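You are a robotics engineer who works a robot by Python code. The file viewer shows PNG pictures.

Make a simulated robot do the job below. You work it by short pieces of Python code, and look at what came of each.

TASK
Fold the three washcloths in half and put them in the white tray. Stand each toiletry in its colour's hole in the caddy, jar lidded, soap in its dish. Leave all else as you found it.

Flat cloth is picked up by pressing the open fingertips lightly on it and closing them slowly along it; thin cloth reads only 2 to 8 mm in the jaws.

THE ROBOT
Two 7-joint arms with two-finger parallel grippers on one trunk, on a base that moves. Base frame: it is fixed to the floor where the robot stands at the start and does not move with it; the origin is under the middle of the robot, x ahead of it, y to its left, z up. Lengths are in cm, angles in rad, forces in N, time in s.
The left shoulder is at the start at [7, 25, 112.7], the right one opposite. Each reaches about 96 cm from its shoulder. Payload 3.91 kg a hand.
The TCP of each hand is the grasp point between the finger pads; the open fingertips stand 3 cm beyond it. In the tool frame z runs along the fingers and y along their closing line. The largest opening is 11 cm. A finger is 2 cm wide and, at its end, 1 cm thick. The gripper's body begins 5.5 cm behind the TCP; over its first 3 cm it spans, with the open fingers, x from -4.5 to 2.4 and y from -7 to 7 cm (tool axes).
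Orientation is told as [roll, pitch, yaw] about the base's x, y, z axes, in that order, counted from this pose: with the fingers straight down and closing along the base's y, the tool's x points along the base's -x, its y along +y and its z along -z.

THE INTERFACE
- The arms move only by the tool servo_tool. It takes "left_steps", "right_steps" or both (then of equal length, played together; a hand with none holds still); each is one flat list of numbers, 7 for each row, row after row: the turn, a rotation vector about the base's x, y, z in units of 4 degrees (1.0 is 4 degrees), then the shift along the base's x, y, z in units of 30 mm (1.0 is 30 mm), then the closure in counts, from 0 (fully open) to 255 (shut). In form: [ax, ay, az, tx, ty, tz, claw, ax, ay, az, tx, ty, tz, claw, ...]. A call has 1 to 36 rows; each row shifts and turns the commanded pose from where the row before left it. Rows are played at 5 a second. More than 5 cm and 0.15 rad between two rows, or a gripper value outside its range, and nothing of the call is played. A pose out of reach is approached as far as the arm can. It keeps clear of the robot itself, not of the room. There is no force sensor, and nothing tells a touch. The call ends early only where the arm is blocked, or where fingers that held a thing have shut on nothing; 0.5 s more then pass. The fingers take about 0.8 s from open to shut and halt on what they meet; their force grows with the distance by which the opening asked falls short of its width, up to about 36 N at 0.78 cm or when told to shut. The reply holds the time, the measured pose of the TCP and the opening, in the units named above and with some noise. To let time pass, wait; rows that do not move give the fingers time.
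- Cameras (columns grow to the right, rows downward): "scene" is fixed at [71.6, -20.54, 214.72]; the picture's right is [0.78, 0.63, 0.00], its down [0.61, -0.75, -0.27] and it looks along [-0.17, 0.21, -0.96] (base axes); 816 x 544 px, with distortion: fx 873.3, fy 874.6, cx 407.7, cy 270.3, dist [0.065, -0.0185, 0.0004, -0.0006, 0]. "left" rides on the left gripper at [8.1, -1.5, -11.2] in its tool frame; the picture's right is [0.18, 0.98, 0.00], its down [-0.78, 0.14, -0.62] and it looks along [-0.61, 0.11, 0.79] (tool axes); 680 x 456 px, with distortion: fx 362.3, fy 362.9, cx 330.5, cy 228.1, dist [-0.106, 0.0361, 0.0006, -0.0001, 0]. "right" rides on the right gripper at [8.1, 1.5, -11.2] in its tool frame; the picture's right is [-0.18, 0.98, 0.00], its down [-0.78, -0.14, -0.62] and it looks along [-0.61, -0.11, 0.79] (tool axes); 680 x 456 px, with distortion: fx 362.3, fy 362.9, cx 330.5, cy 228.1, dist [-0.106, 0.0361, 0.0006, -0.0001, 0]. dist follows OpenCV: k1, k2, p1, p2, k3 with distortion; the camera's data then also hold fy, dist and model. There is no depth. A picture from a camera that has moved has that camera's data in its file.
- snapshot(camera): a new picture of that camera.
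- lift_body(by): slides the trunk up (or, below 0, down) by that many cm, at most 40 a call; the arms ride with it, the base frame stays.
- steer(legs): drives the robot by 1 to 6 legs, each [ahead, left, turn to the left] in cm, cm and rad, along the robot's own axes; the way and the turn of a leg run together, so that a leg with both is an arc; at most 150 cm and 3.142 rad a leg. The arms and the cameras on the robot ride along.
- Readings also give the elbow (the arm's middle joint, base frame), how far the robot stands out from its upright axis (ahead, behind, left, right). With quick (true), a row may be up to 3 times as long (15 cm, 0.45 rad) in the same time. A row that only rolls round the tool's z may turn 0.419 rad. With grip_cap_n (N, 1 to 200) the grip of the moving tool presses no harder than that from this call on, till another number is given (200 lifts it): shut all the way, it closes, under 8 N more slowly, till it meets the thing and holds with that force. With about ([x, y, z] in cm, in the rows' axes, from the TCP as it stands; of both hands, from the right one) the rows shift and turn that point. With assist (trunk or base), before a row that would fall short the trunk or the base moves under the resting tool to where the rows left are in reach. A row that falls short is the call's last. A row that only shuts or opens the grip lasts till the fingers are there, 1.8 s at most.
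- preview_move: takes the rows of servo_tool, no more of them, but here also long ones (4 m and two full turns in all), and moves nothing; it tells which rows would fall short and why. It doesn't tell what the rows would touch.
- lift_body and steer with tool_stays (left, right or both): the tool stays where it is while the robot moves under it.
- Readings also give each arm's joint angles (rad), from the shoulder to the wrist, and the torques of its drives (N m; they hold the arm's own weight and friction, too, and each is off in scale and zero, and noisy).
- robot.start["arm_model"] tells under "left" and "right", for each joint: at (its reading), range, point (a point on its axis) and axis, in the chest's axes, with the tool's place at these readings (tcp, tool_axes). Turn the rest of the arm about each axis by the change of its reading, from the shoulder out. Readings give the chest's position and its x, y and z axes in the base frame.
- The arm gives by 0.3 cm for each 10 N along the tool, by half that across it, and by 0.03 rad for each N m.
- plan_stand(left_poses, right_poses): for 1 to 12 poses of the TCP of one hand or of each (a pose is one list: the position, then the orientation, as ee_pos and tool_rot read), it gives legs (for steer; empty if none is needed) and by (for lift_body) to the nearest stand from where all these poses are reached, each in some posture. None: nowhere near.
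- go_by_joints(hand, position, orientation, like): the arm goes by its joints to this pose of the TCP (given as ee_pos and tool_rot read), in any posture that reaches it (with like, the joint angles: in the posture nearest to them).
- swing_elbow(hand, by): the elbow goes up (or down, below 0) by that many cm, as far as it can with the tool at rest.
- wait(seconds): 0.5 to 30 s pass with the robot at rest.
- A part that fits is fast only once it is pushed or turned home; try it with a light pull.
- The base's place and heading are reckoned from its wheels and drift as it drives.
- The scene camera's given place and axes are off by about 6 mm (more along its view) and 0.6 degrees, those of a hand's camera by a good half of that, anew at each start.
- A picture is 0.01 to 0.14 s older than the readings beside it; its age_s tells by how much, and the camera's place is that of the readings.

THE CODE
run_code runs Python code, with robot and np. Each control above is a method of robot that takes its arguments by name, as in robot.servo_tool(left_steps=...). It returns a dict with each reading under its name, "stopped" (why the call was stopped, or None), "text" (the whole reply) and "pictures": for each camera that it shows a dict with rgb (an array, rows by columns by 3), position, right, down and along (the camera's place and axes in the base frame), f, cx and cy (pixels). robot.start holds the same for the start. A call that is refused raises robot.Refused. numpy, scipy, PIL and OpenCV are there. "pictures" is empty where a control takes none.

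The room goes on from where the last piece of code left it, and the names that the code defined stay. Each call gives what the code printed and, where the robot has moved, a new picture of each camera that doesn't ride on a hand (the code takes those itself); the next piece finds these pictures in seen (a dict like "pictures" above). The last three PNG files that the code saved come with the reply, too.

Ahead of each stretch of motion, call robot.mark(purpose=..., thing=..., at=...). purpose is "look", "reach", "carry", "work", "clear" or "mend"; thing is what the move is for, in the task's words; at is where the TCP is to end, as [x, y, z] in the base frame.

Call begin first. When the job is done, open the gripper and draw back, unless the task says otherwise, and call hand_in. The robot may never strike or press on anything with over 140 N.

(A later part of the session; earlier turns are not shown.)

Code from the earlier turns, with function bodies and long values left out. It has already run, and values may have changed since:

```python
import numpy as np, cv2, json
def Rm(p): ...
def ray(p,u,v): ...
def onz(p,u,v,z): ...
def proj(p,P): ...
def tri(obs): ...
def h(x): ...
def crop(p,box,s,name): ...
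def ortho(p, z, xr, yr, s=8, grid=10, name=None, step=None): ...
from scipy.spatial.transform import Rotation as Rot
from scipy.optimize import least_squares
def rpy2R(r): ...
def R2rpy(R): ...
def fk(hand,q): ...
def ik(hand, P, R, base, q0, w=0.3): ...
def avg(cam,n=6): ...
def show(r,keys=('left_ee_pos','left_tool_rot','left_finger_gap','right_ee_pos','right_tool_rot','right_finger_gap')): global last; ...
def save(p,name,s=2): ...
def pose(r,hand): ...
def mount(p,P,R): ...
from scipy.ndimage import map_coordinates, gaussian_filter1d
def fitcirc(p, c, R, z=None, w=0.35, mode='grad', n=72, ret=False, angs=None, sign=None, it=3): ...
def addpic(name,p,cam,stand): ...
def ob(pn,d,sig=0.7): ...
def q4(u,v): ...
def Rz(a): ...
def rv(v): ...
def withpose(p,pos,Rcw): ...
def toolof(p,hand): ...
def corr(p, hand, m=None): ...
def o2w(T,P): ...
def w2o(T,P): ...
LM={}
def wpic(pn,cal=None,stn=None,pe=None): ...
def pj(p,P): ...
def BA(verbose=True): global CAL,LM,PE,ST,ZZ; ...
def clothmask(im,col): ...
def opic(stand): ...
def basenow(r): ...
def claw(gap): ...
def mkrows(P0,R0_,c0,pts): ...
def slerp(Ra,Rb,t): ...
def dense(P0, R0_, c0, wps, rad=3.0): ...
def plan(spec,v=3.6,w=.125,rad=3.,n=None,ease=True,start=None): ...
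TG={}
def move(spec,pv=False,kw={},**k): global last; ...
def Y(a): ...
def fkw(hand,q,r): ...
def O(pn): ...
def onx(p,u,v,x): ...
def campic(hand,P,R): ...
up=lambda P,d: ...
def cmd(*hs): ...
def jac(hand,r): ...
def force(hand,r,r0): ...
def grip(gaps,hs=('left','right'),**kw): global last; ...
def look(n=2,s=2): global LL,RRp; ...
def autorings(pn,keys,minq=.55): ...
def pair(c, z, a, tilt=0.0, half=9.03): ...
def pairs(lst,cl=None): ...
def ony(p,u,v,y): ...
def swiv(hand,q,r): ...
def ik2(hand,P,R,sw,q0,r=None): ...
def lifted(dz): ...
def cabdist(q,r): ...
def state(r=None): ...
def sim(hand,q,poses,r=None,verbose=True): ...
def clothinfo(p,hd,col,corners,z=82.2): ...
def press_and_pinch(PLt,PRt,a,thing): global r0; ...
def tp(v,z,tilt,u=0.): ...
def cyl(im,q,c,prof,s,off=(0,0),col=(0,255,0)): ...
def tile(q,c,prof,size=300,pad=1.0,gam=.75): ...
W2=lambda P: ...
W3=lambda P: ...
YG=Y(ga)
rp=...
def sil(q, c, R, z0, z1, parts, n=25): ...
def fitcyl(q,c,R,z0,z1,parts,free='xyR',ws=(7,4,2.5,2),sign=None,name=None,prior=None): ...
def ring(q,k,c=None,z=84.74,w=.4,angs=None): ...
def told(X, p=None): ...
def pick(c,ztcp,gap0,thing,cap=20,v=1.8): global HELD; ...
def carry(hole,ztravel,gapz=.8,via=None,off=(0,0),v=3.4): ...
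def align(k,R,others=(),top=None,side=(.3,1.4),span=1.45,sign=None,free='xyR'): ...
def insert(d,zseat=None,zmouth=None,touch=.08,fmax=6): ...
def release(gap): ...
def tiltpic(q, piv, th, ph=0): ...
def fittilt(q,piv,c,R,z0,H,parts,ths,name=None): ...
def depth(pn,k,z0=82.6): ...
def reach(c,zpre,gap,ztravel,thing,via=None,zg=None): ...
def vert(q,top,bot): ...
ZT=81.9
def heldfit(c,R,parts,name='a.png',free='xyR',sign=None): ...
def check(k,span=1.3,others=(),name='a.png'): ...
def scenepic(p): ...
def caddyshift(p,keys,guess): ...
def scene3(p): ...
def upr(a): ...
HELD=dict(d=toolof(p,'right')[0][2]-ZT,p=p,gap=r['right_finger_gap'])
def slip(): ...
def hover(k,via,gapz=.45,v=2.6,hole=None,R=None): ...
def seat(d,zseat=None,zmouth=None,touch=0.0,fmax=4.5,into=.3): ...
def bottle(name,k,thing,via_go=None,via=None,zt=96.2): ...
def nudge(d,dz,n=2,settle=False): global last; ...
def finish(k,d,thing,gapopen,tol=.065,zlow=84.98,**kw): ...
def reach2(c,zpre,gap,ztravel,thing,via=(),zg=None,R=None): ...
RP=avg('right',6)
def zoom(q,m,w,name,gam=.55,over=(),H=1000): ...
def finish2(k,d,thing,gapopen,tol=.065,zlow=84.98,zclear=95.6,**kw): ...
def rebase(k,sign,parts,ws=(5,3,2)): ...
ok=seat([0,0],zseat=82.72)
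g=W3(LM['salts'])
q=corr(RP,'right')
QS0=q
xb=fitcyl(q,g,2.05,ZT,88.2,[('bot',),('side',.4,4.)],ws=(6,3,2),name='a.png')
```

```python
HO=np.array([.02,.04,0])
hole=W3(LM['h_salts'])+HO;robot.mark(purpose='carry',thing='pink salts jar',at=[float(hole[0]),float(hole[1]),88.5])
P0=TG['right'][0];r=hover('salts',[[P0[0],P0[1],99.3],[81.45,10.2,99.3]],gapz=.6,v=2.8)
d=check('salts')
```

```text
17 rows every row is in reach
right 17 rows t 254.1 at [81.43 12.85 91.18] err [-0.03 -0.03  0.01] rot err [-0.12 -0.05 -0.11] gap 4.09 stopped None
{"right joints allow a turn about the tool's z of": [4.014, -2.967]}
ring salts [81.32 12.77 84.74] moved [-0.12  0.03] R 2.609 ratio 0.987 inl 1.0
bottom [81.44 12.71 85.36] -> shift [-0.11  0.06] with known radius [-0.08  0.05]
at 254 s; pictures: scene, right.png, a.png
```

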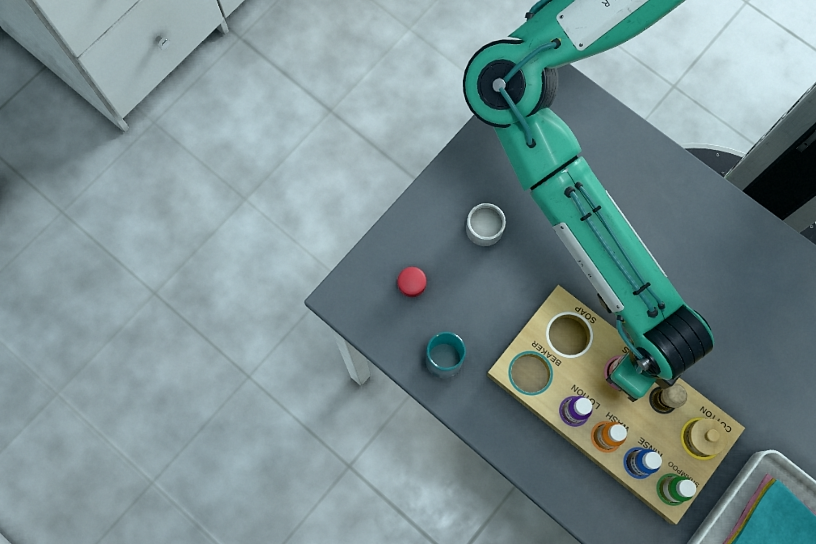

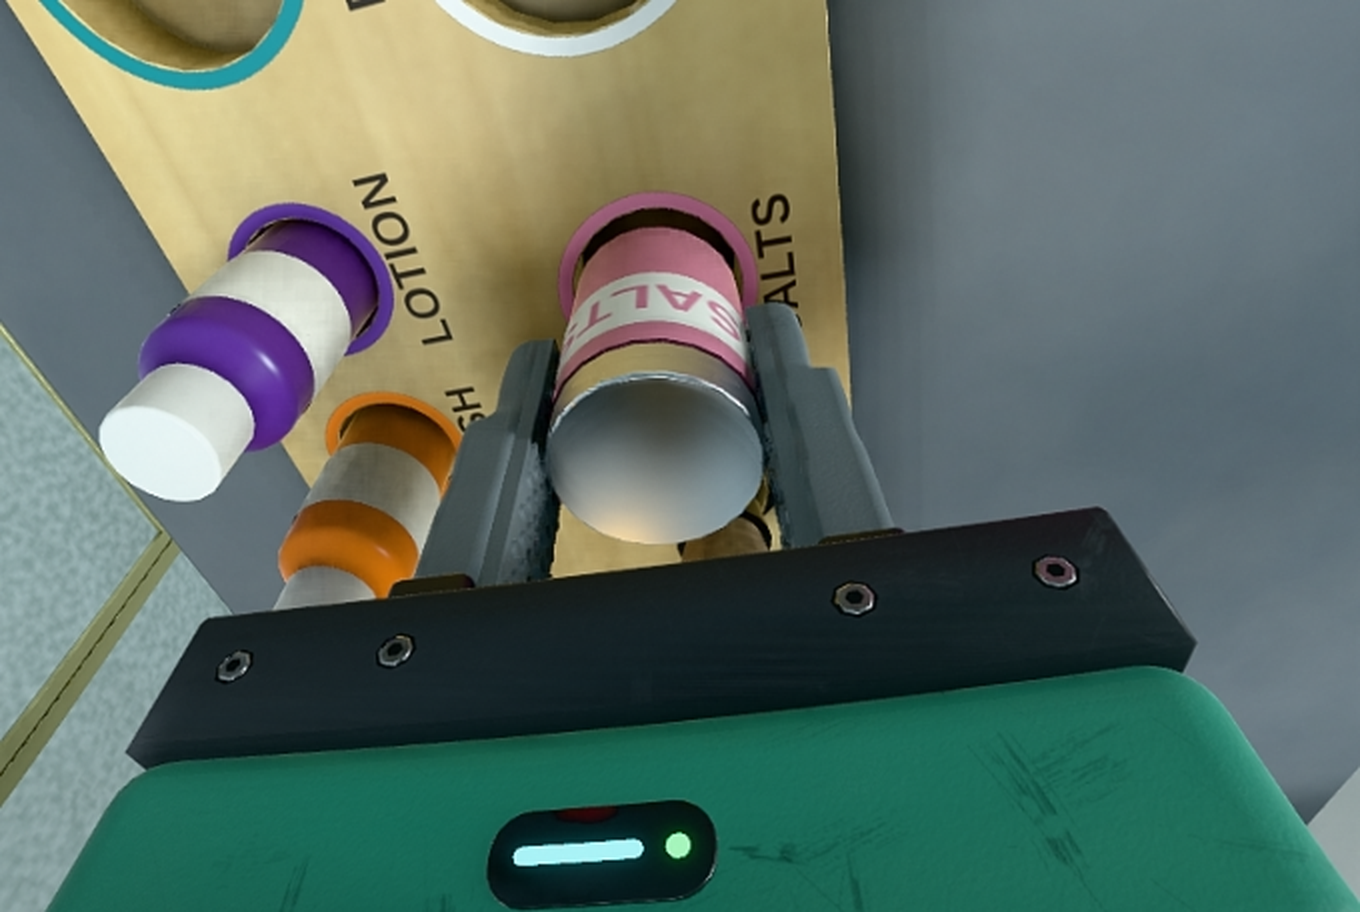

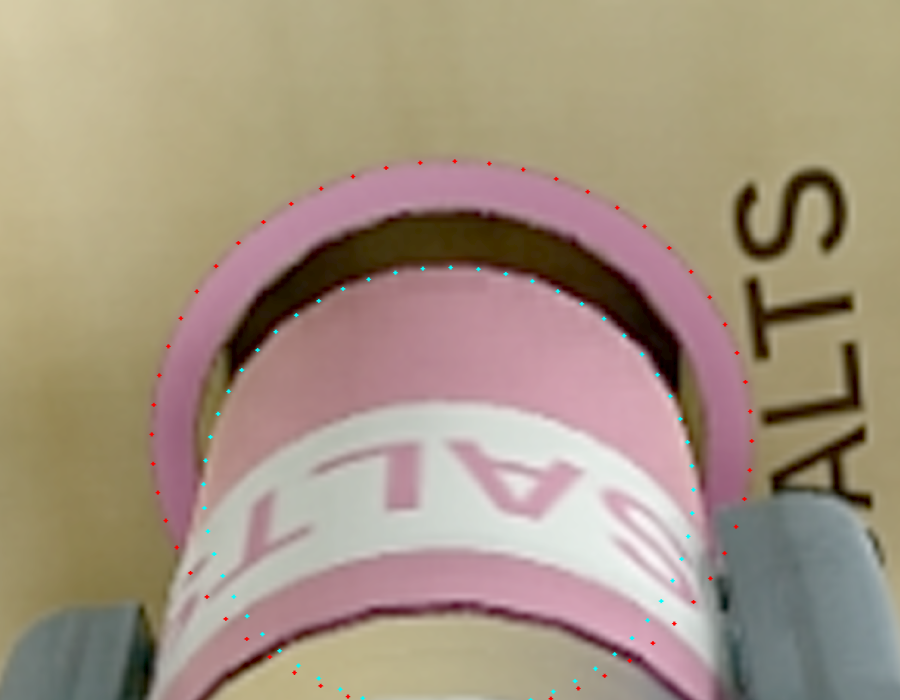

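```python
finish2('salts',d*.85,'pink salts jar',5.4,tol=.07,zlow=85.05,zclear=93,zseat=82.7)
```

```text
nudge t 255.3 at [81.35, 12.9, 90.87] err [-0.01 -0.03  0.01] gap 4.09 None
ring salts [81.41 12.75 84.74] moved [-0.03  0.02] R 2.637 ratio 0.9977 inl 1.0
bottom [81.35 12.76 85.05] -> shift [ 0.05 -0.  ] with known radius [ 0.07 -0.01]
nudge t 256.0 at [81.41, 12.9, 90.26] err [ 0.02 -0.02  0.01] gap 4.09 None
mouth force [-0.86  0.3   1.65] held back -0.0
right 4 rows t 257.0 at [81.35 12.93 88.7 ] err [-0.04  0.01  0.19] rot err [-0.01 -0.11 -0.11] gap 4.09 stopped None
{"right joints allow a turn about the tool's z of": [4.189, -2.967]}
seat force [-1.75  1.88  7.17] held back 0.18
right t 257.6 at [81.34, 12.9, 88.51] gap 5.41 stopped None
done True
at 258 s; pictures: scene, a.png, right.png
```

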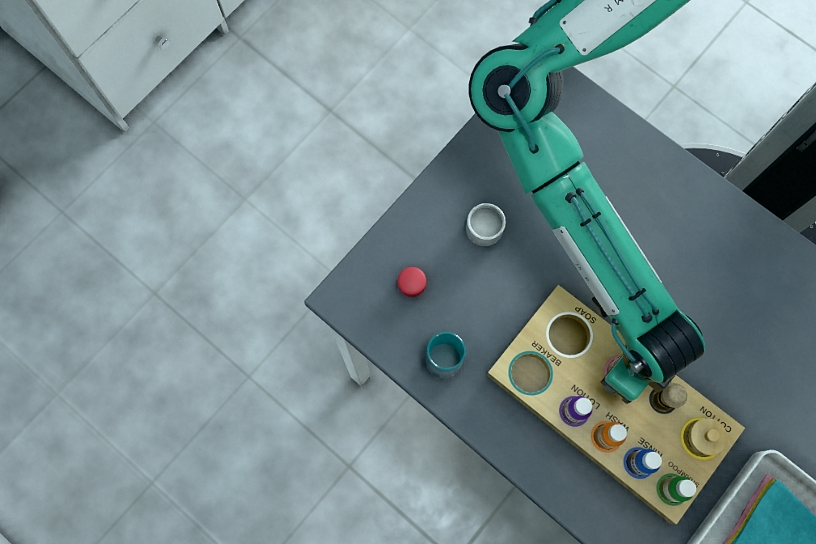

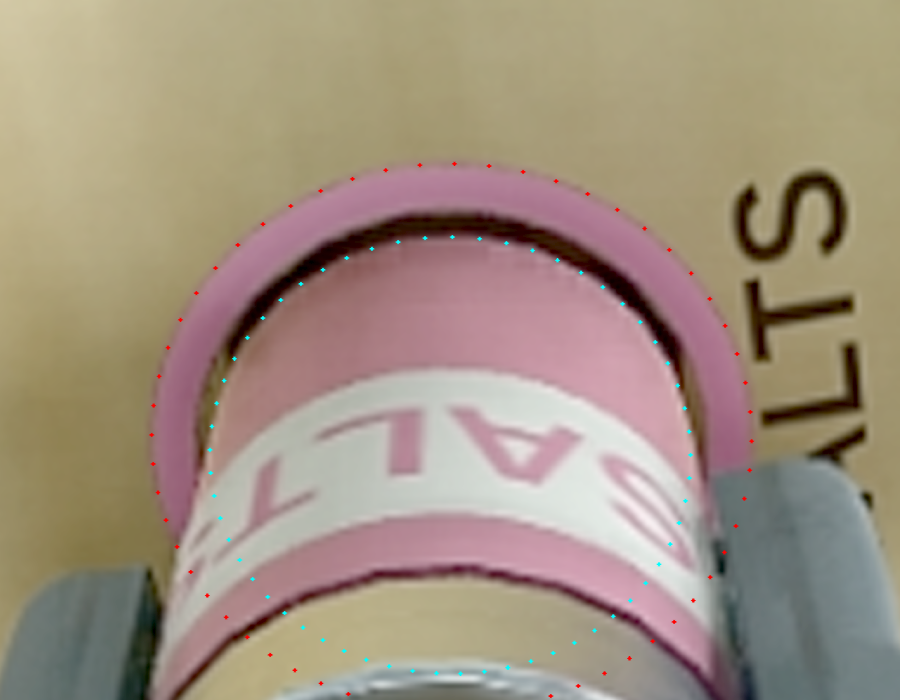

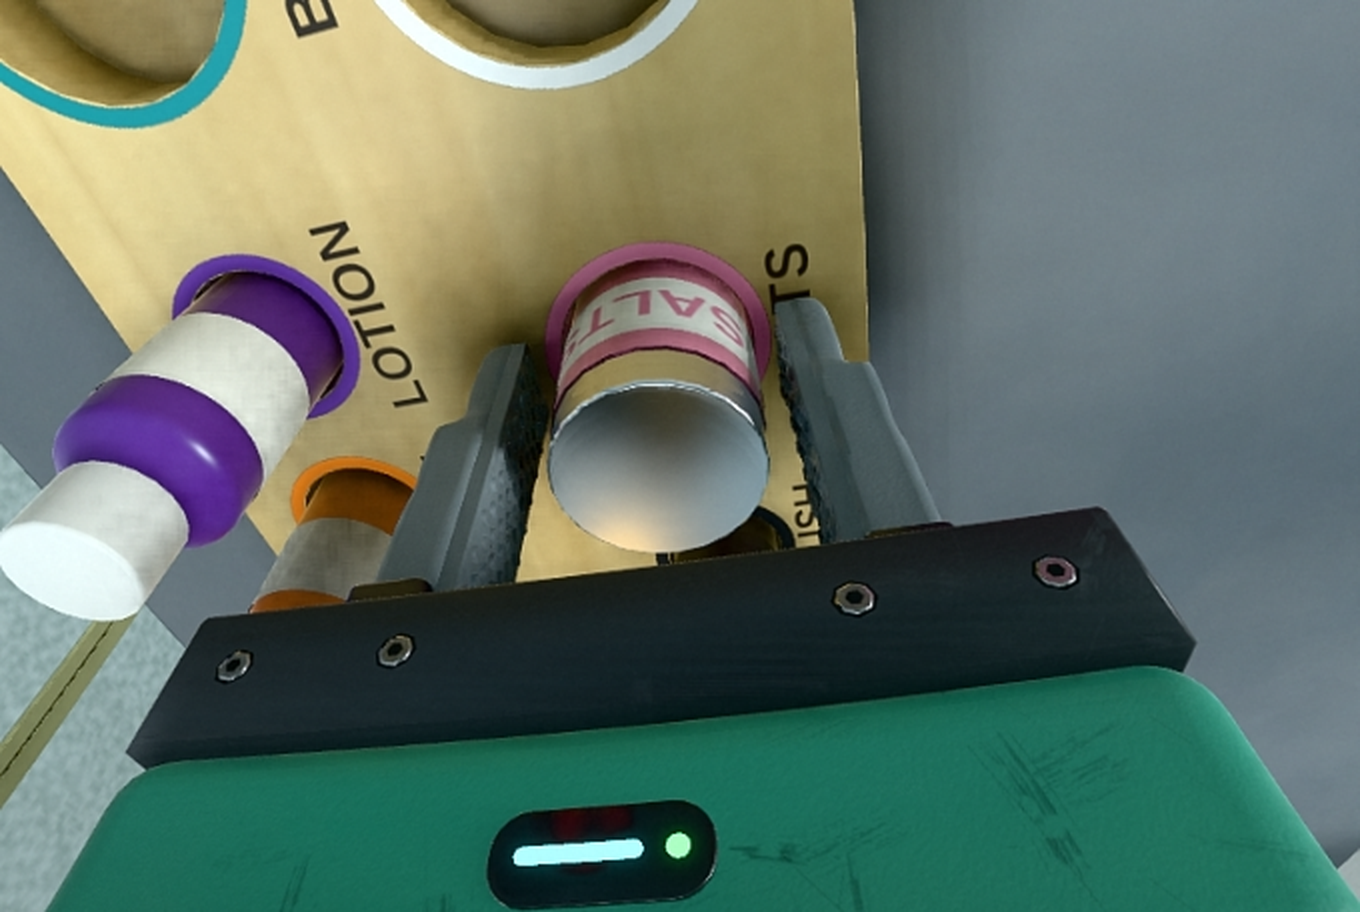

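```python
g=W3(LM['dish'])
r=reach2(g,90.3,7.6,94.0,"soap dish",via=[[72,15.5,94],[54,19.7,92.5]],zg=87.0)
q=corr(RP,'right');QD0=q
xb=fitcyl(q,g,2.98,ZT,85,[('bot',),('side',.4,2.4)],ws=(6,3,2),name='a.png')
xt=fitcyl(q,(xb['x'],xb['y']),xb['R'],ZT,85,[('far',.6)],free='t',ws=(6,3,2),name='b.png')
```

```text
11 rows every row is in reach
right 11 rows t 260.8 at [51.46 20.37 90.49] err [ 0.04 -0.01  0.12] rot err [-0.19 -0.22 -0.11] gap 7.61 stopped None
{"right joints allow a turn about the tool's z of": [3.84, -2.443]}
fit {'x': 51.484, 'y': 20.246, 'R': 2.935, 'b': 81.9, 't': 85.0} inliers 49 / 49 rms 0.17
fit {'x': 51.484, 'y': 20.246, 'R': 2.935, 'b': 81.9, 't': 85.456} inliers 25 / 25 rms 0.18
at 261 s; pictures: scene, right.png, a.png, b.png
```

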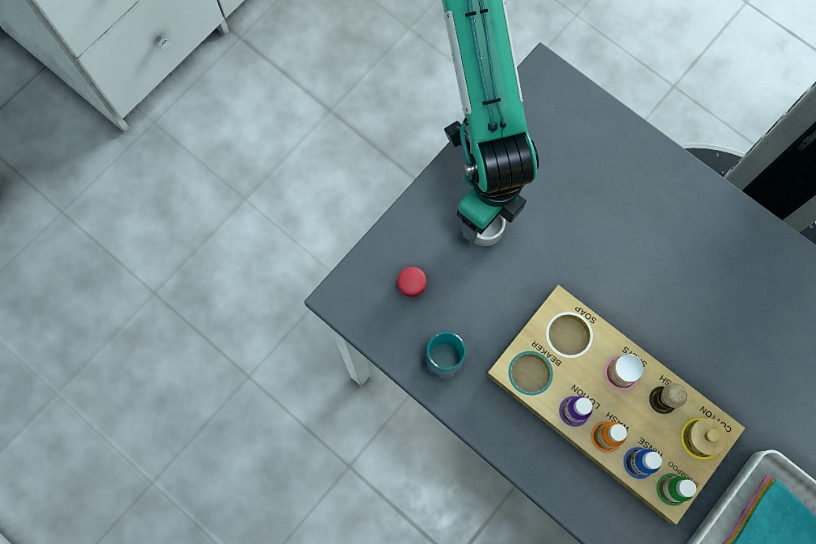

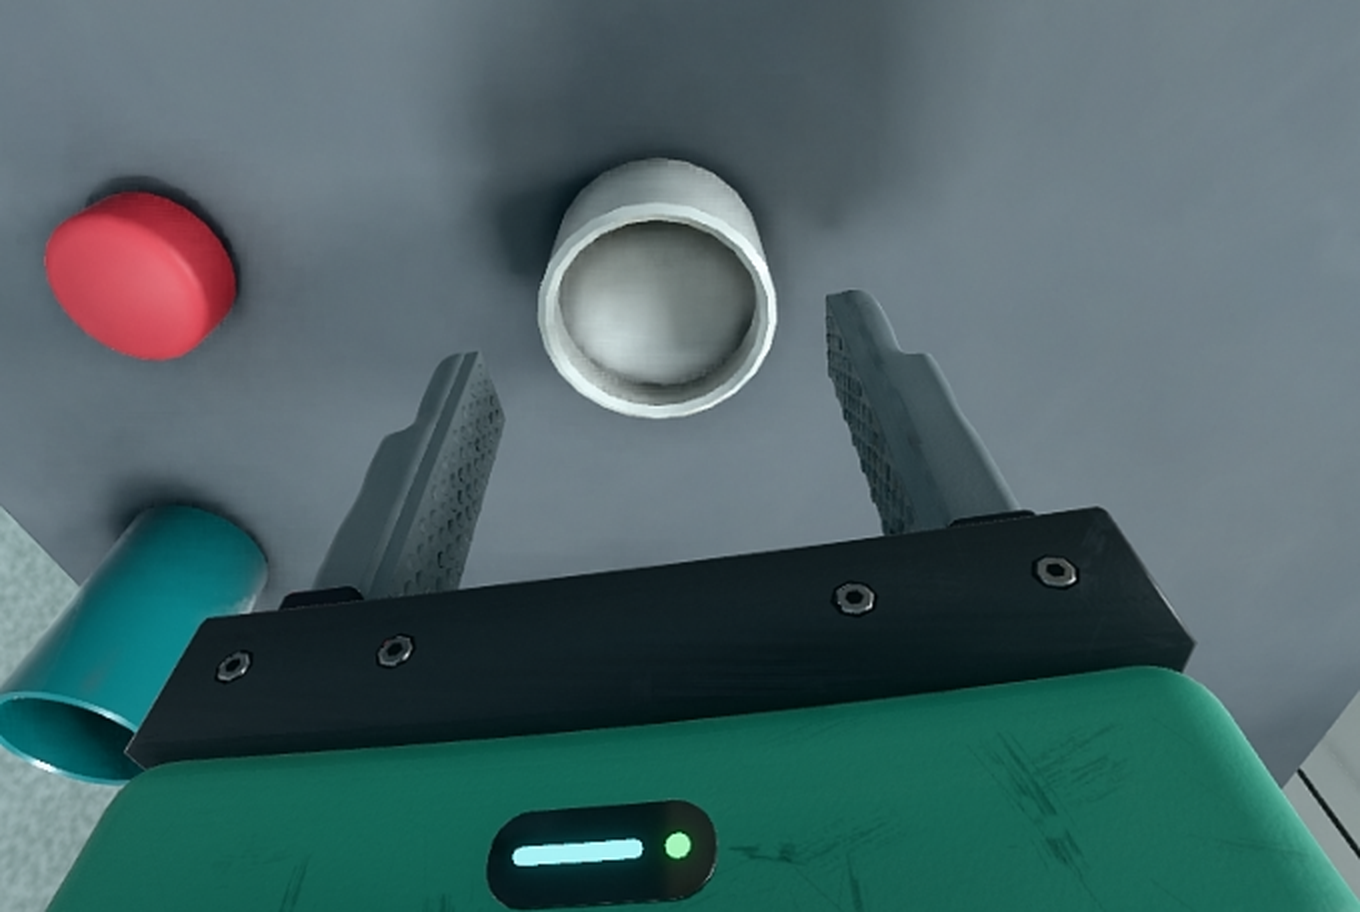

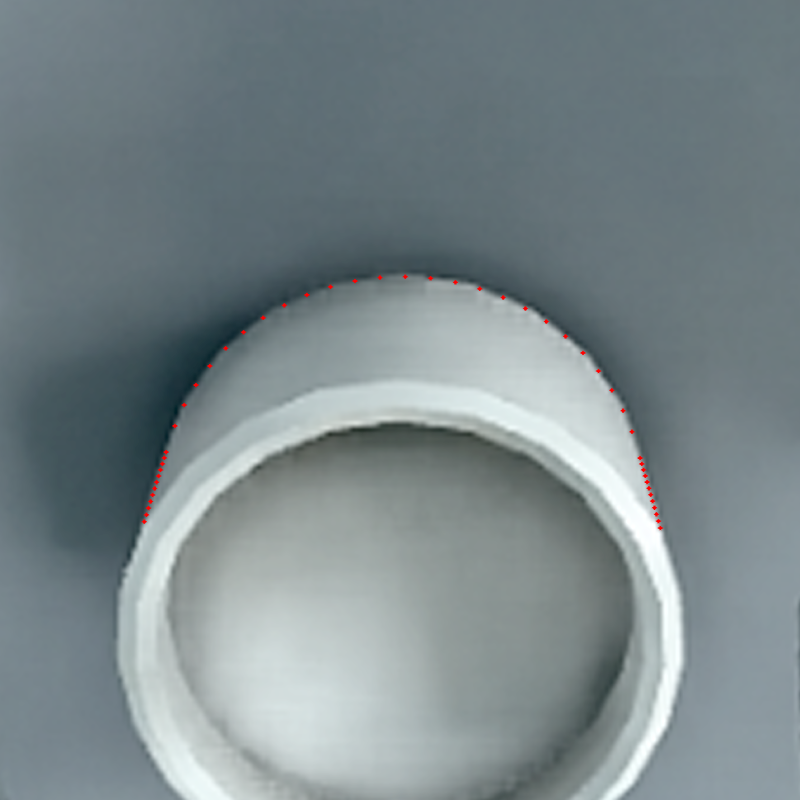

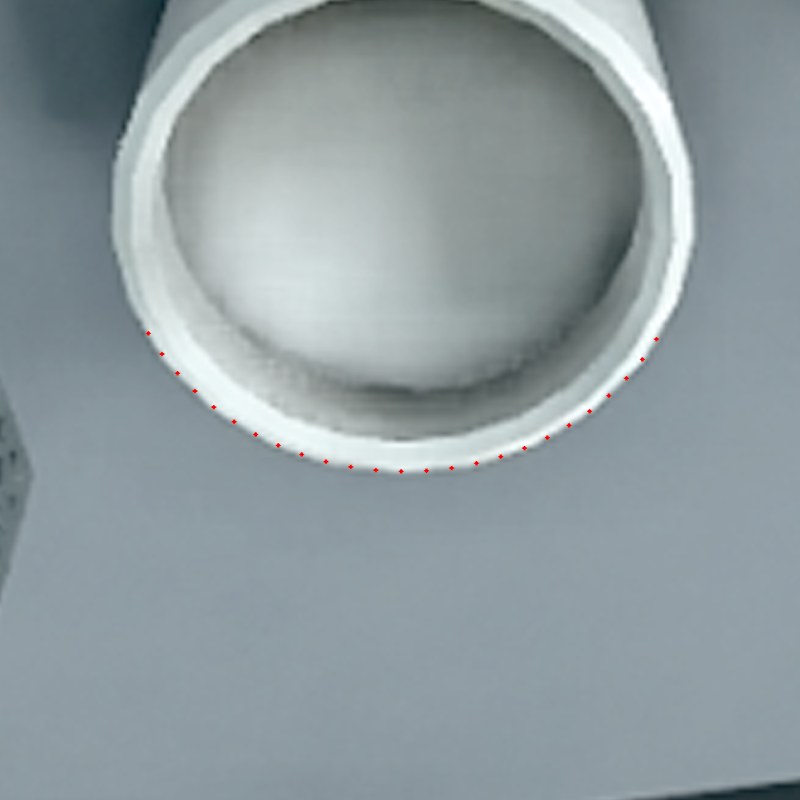

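```python
c=(xb['x'],xb['y'])
zoom(q,pj(q,[*c,84.5])[0],150,'c.png',gam=1.3,over=[([*c,85.45],2.45,(255,0,0)),([*c,84.4],2.45,(0,0,255)),([*c,84.0],2.45,(0,160,0))])
r=pick(c,87.25,7.6,'soap dish',cap=200,v=1.8)
x=heldfit(c,2.94,[('bot',),('side',.3,1.8)],name='b.png')
if 5.6<HELD['gap']<6.0 and np.linalg.norm(HELD['off'])<.2:
    HO=np.array([-.02,.05,0]);hole=W3(LM['h_soap'])+HO;robot.mark(purpose='carry',thing='soap dish',at=[float(hole[0]),float(hole[1]),88.1])
    P0=TG['right'][0];r=hover('soap',[[P0[0],P0[1],92.2],[62,16.4,93.5]],gapz=.55,v=2.6)
    d=check('soap')
```

```text
right 3 rows t 261.8 at [51.5  20.44 87.25] err [ 0.02  0.06 -0.07] rot err [ 0.29  0.09 -0.11] gap 7.61 stopped None
{"right joints allow a turn about the tool's z of": [3.84, -2.618]}
right t 262.8 at [51.53, 20.39, 87.25] gap 5.93 stopped None
held 5.286485410767327 tcp [51.52 20.23 87.19]
fit {'x': 51.357, 'y': 20.271, 'R': 2.917, 'b': 81.9, 't': 86.9} inliers 49 / 49 rms 0.17
off [-0.17  0.04]
14 rows every row is in reach
right 14 rows t 266.8 at [71.96 13.16 90.65] err [-0.09  0.04  0.  ] rot err [ 0.16 -0.13  0.29] gap 5.93 stopped None
{"right joints allow a turn about the tool's z of": [4.363, -2.793]}
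ring soap [71.9  12.98 84.74] moved [ 0.01 -0.02] R 3.529 ratio 1.0028 inl 0.98
bottom [71.81 13.04 85.3 ] -> shift [ 0.09 -0.07] with known radius [ 0.09 -0.07]
at 267 s; pictures: scene, b.png, right.png, a.png
```

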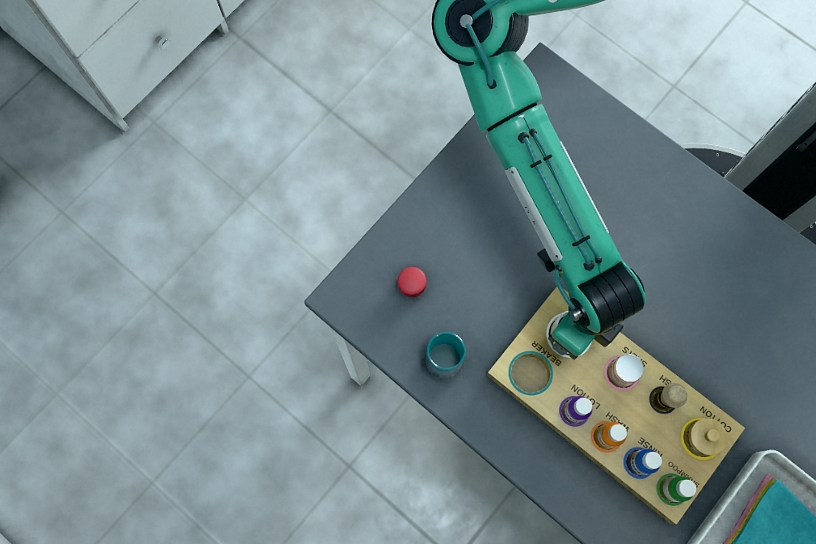

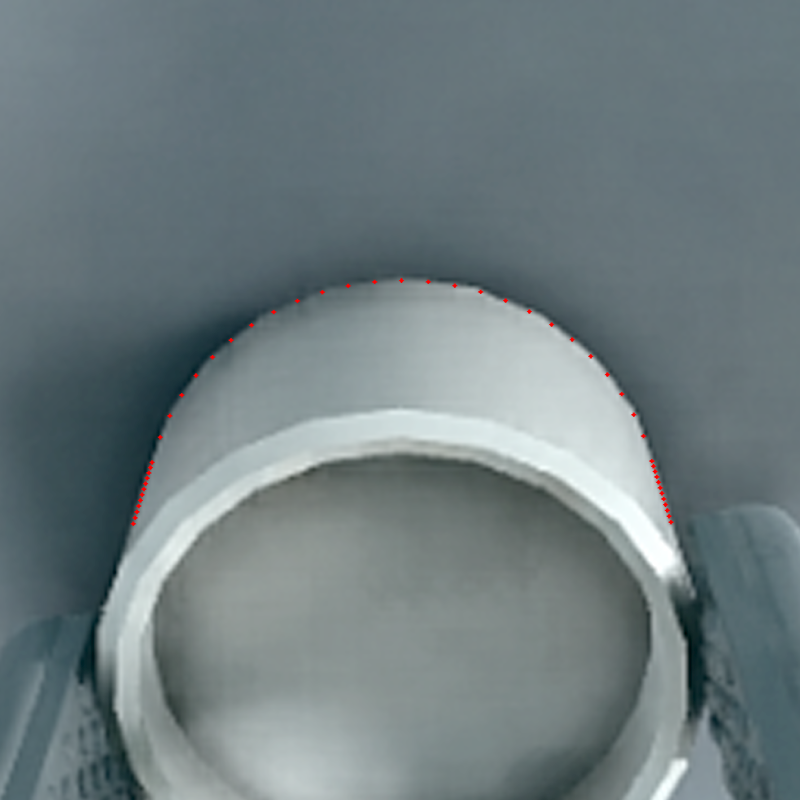

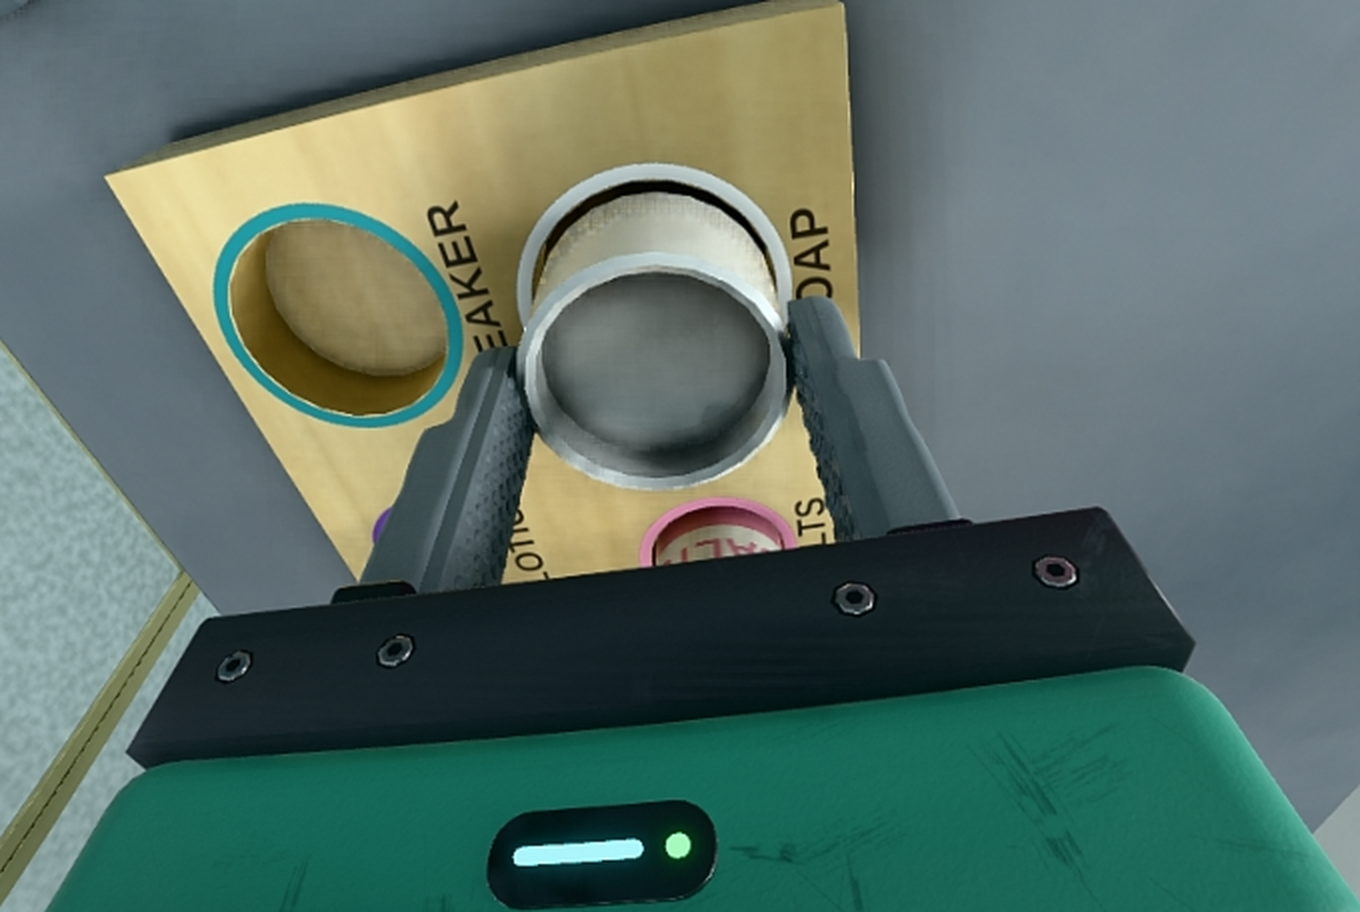

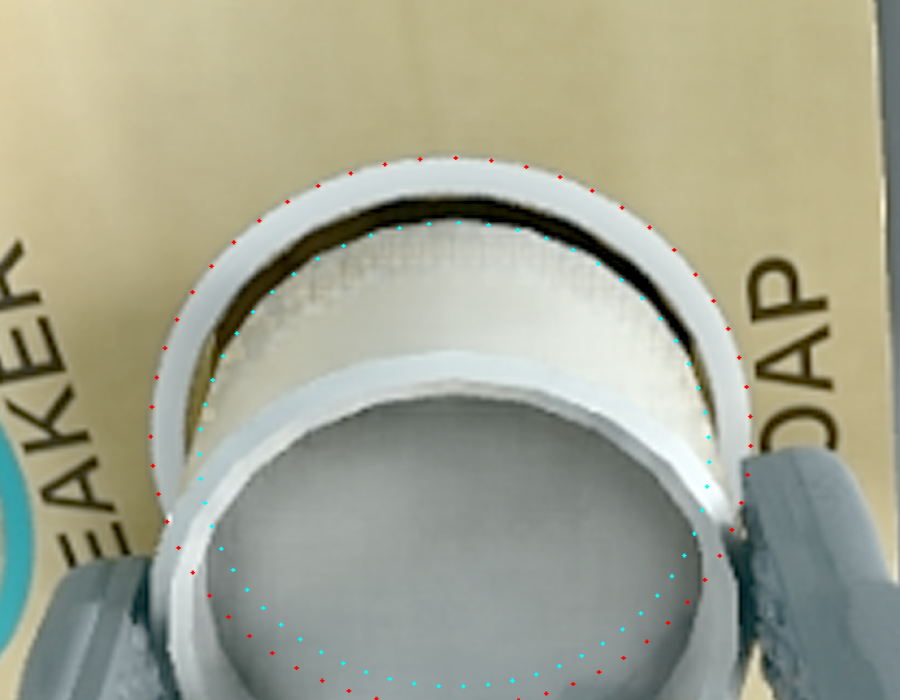

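```python
HELD['b']=HELD['b']+toolof(RP,'right')[1].T@np.array([.02,0,0])
finish2('soap',(d-[.02,0])*.85,'soap dish',7.3,tol=.07,zlow=85.05,zclear=92,zseat=82.8)
```

```text
nudge t 267.8 at [72.09, 13.08, 90.38] err [ 0.    0.01 -0.01] gap 5.93 None
ring soap [71.91 13.   84.74] moved [0.02 0.  ] R 3.525 ratio 1.0018 inl 1.0
bottom [71.94 12.98 85.02] -> shift [-0.04  0.02] with known radius [-0.03  0.02]
nudge t 268.7 at [71.93, 13.04, 90.2] err [-0.12 -0.04  0.39] gap 5.93 None
mouth force [-3.93  1.65  9.82] held back 0.4
done False
at 269 s; pictures: scene, a.png, right.png
```

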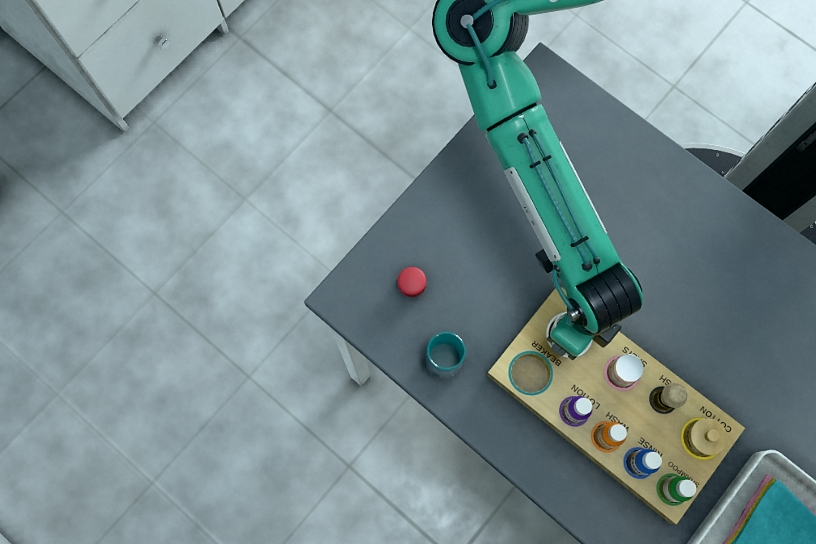

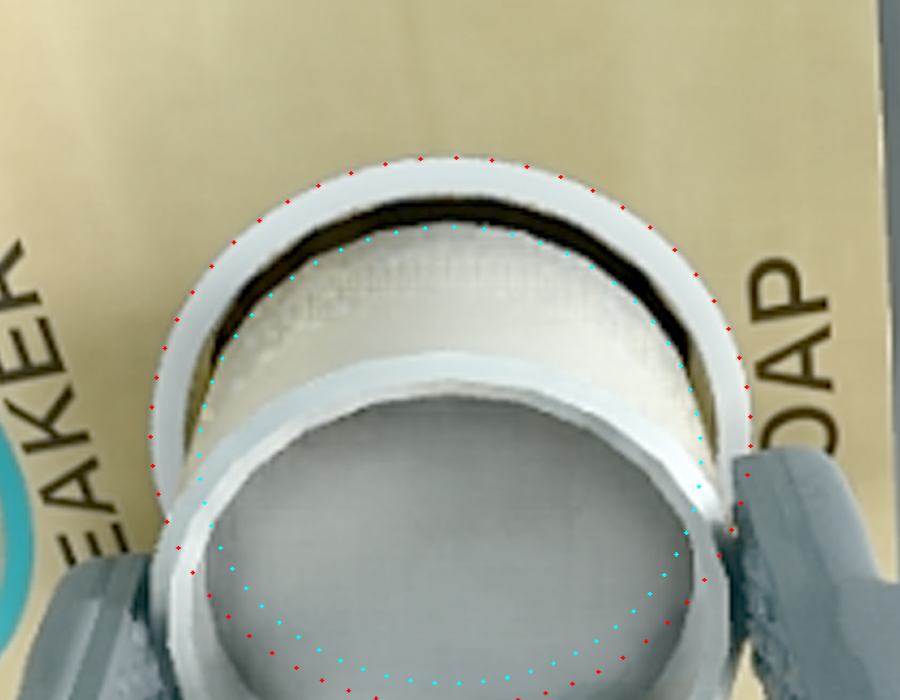

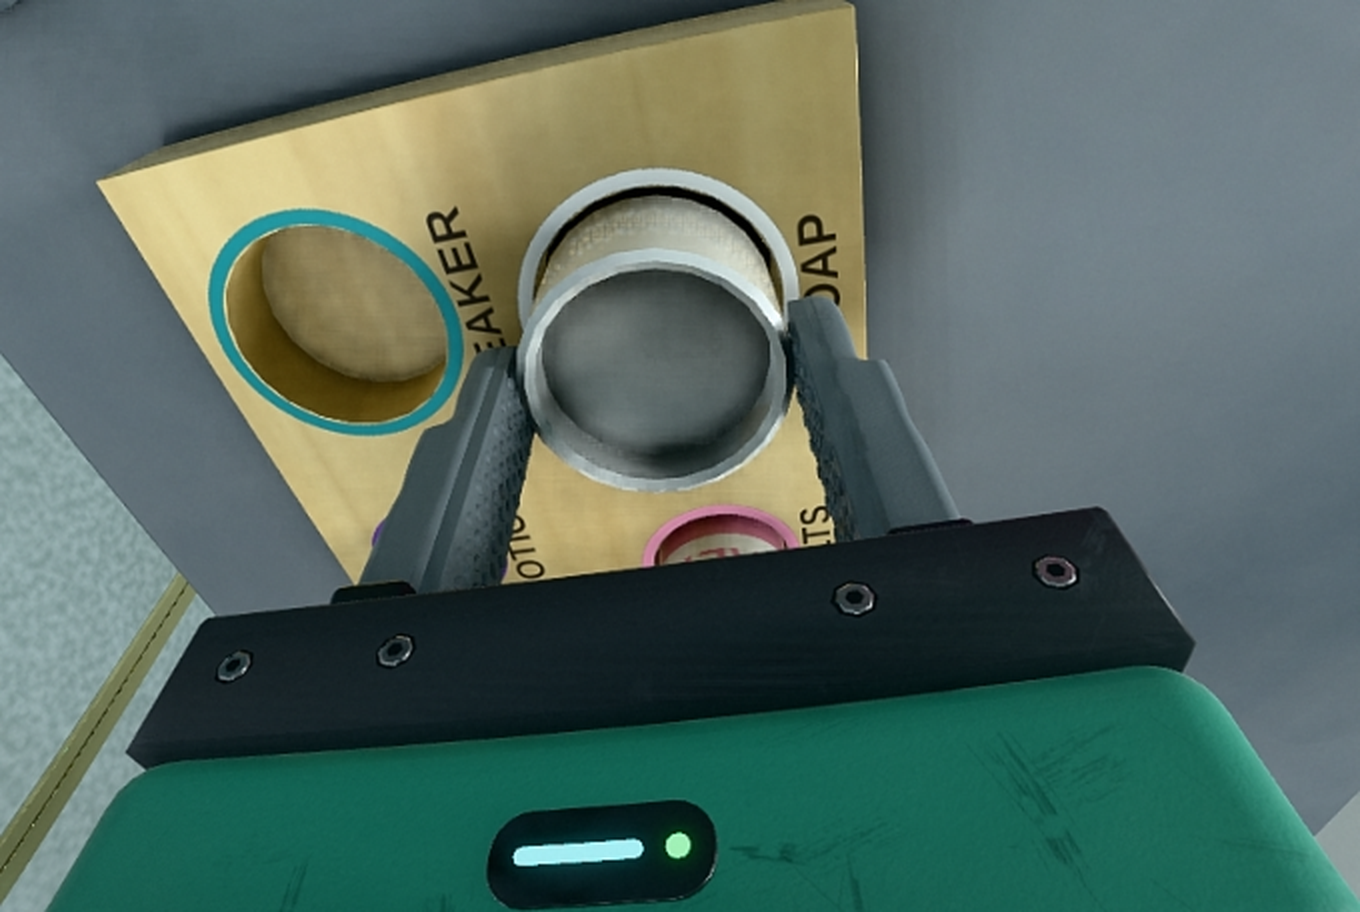

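```python
rp(5);q=corr(RP,'right');P,Rt=toolof(RP,'right');B=P+Rt@HELD['b'];print('model',B,'tcp',P,TG['right'][0])
hc=W3(LM['h_soap'])+HO;v=q['position'][:2]-hc[:2];a0=np.arctan2(v[1],v[0])
cc,Rr=ring(q,'soap',c=hc,angs=a0+np.linspace(-1.3,1.3,50),w=.25);ring(q,'beaker')
def edgepts(q,cen,R_,angs,Rr_=np.eye(3),w=3,sign=None):
    C=np.c_[np.cos(angs),np.sin(angs),0*angs]@Rr_.T;uv=pj(q,cen+R_*C);N=pj(q,cen+(R_+.01)*C)-uv;N/=np.linalg.norm(N,axis=1)[:,None]
    lab=cv2.cvtColor(q['rgb'].astype('f4')/255,cv2.COLOR_RGB2LAB).astype(float);tt=np.arange(-w-2,w+2.01,.2);G=uv[:,None]+tt[None,:,None]*N[:,None]
    pr=np.stack([map_coordinates(lab[...,j],[G[...,1],G[...,0]],order=1,mode='nearest') for j in range(3)],-1);g=gaussian_filter1d(pr,3,axis=1,order=1)
    S_=np.linalg.norm(g,axis=-1) if sign is None else g@np.array(sign,float);S_[:,np.abs(tt)>w]=-1e3;return G[np.arange(len(angs)),S_.argmax(1)]
def onplane(q,E,cen,n):
    out=[]
    for u,v_ in E:
        o,d_=ray(q,u,v_);out.append(o+d_*((cen-o)@n)/(d_@n))
    return np.array(out)
# dish model from the gripped picture
q0=corr(HELD['p'],'right');P0,R0=toolof(HELD['p'],'right');B0=P0+R0@HELD['b']
def dishedges(q,B,Rr_=np.eye(3)):
    n=Rr_[:,2]
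    return [edgepts(q,B,2.917,a0+np.linspace(-.9,.9,30),Rr_,w=3.5,sign=[-1,0,0]),edgepts(q,B+3.5*n,2.5,a0+np.linspace(-1.1,1.1,30),Rr_,w=4,sign=[1,0,0]),edgepts(q,B+3.5*n,2.95,a0+np.pi+np.linspace(-.8,.8,30),Rr_,w=4)]
E0=dishedges(q0,B0);Rs=[np.median(np.linalg.norm((onplane(q0,E,B0+[0,0,h_],np.array([0,0,1.]))-B0)[:,:2],axis=1)) for E,h_ in zip(E0,(0,3.5,3.5))];print(Rs)
def dishfit(q,B):
    E1=dishedges(q,B)
    def f(x):
        Rr_=rv([0,x[3],0]) if False else Rot.from_rotvec([0,x[3],0]).as_matrix();n=Rr_[:,2];out=[]
        for E,h_,R_ in zip(E1,(0,3.5,3.5),Rs):
            c_=x[:3]+h_*n;out+=list(np.linalg.norm(onplane(q,E,c_,n)-c_,axis=1)-R_)
        return np.r_[out,(x[2]-B[2])*.3]
    s=least_squares(f,[*B,0],loss='cauchy',f_scale=.03);print('dish',s.x[:3],'tilt deg',np.degrees(s.x[3]),np.median(np.abs(s.fun)));return s.x
dishfit(q0,B0);print(B0);x=dishfit(q,B);print('base from hole',x[:2]-cc[:2])
zoom(q,pj(q,cc)[0]+[0,12],170,'a.png',gam=1.1)
```

```text
model [71.83 12.95 84.86] tcp [71.93 12.93 90.15] [72.05 13.08 89.81]
ring soap [71.9  12.99 84.74] moved [ 0.01 -0.  ] R 3.525 ratio 1.0016 inl 1.0
ring beaker [70.41  4.73 84.74] moved [-0.02  0.11] R 3.322 ratio 0.9986 inl 1.0
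[np.float64(2.935429880445527), np.float64(2.5407342868855674), np.float64(2.9252826782562478)]
dish [51.38 20.26 81.89] tilt deg 0.00035543985840921153 0.007225878134040631
[51.38 20.27 81.9 ]
dish [71.93 12.95 84.84] tilt deg -2.5683305703577655 0.006312730768831987
base from hole [ 0.03 -0.05]
at 269 s; pictures: right.png, a.png
```

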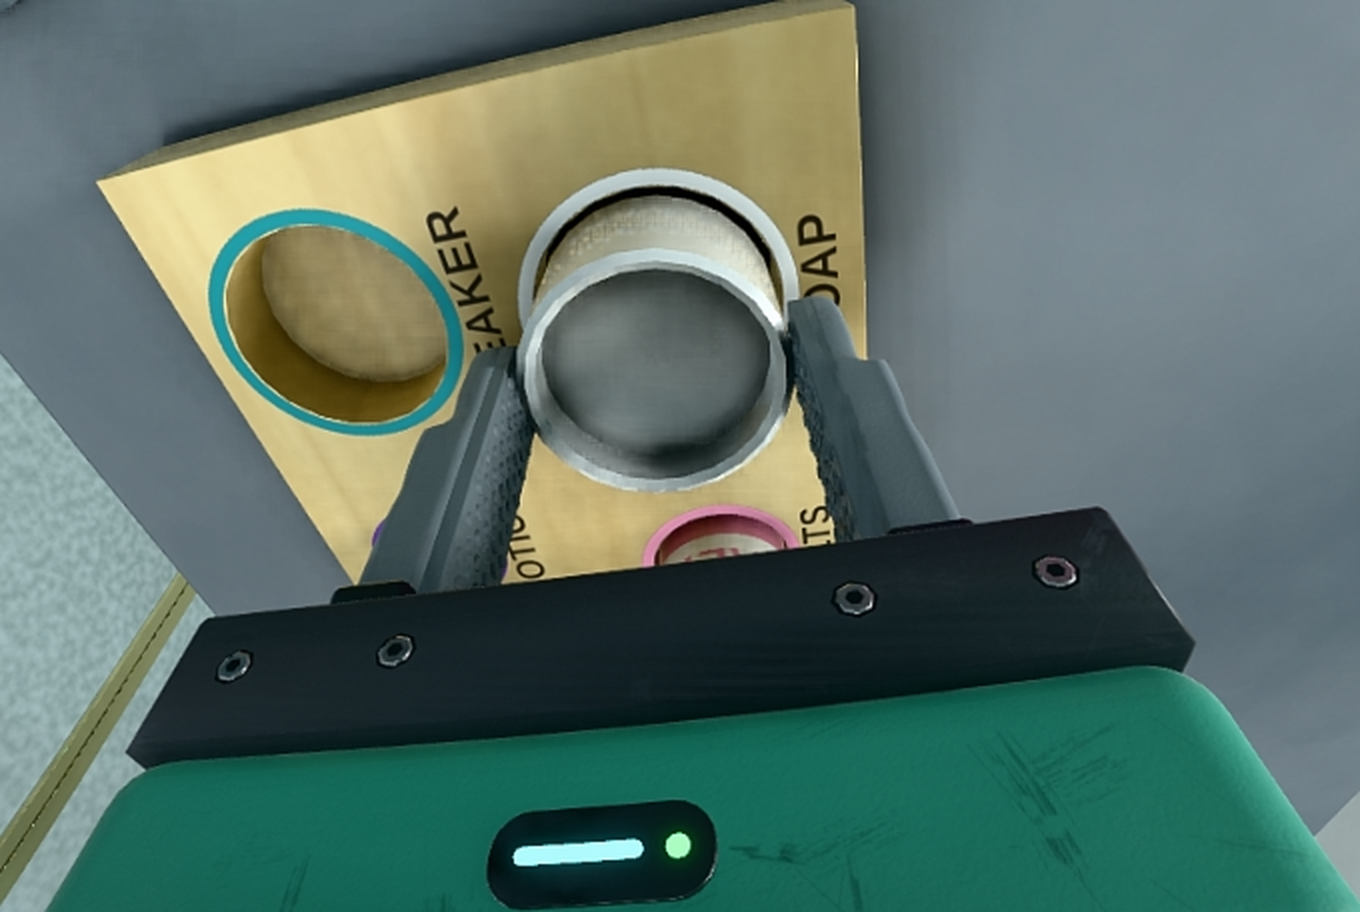

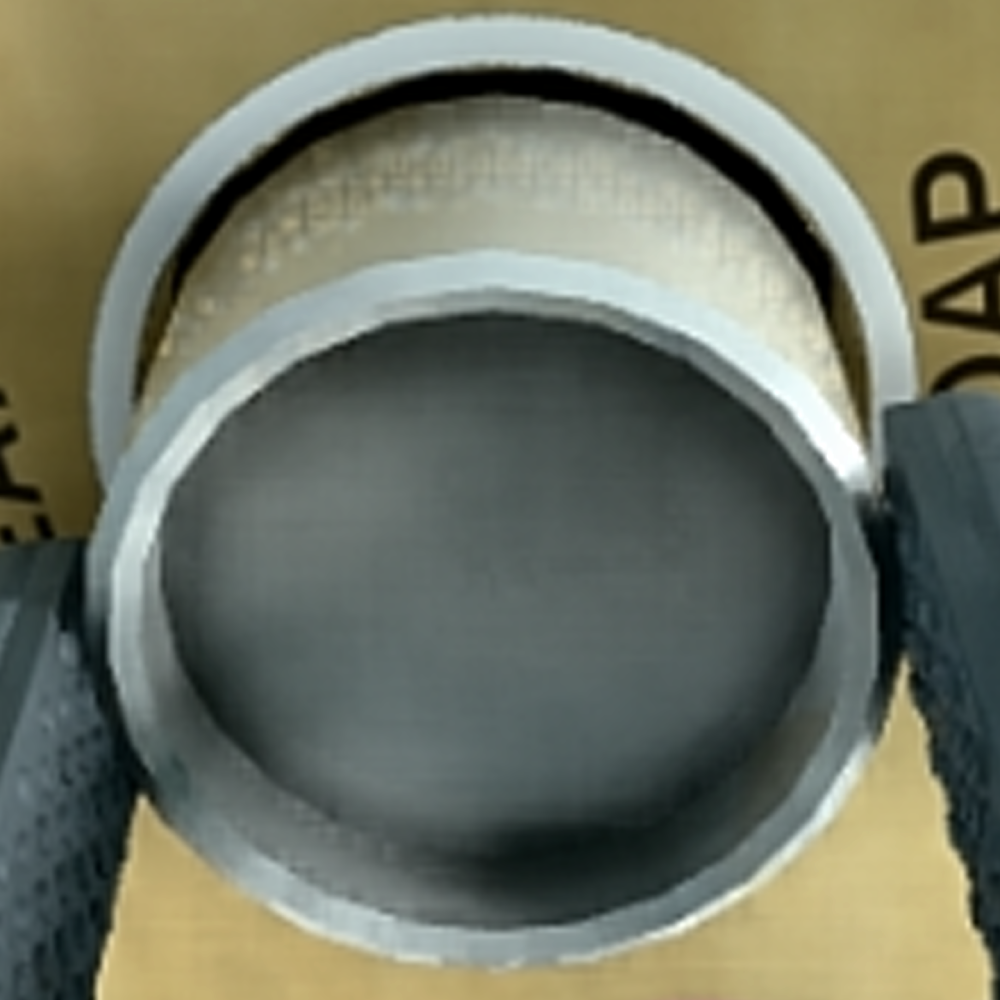

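```python
HELD['b']=Rt.T@(x[:3]-P);HELD['R']=2.935
RD=Rot.from_rotvec([0,-x[3],0]).as_matrix()@Rt
RD=Rot.from_rotvec([0,np.radians(2.4),0]).as_matrix()@YG
T=np.array([cc[0]-.08,cc[1]+.0,85.12])-RD@HELD['b']+[0,.12,.05];print(T,TG['right'][0])
robot.mark(purpose='mend',thing='soap dish',at=[float(T[0]),float(T[1]),88.1])
P0=TG['right'][0]
r=move({'right':[([71.98,P0[1],90.42],YG,None),(T,RD,None)]},v=.6,rad=.05,start=cmd('right'));last=robot.wait(seconds=.5)
rp(4);q=corr(RP,'right');P,Rt=toolof(RP,'right');B=P+Rt@HELD['b'];cc,Rr=ring(q,'soap',c=hc,angs=a0+np.linspace(-1.3,1.3,50),w=.25)
x=dishfit(q,B);print('model',B,'base from hole',x[:2]-cc[:2]);zoom(q,pj(q,cc)[0]+[0,12],170,'a.png',gam=1.1)
```

```text
[72.08 13.12 90.47] [72.05 13.08 89.81]
right 3 rows t 269.6 at [72.12 13.21 90.49] err [0.04 0.09 0.02] rot err [-0.16  0.02  0.41] gap 5.93 stopped None
{"right joints allow a turn about the tool's z of": [4.363, -2.793]}
ring soap [71.91 12.98 84.74] moved [ 0.02 -0.01] R 3.523 ratio 1.001 inl 1.0
dish [71.82 13.05 85.13] tilt deg -0.006269535263707493 0.005718676415082946
model [71.82 13.04 85.12] base from hole [-0.09  0.07]
at 270 s; pictures: scene, right.png, a.png
```

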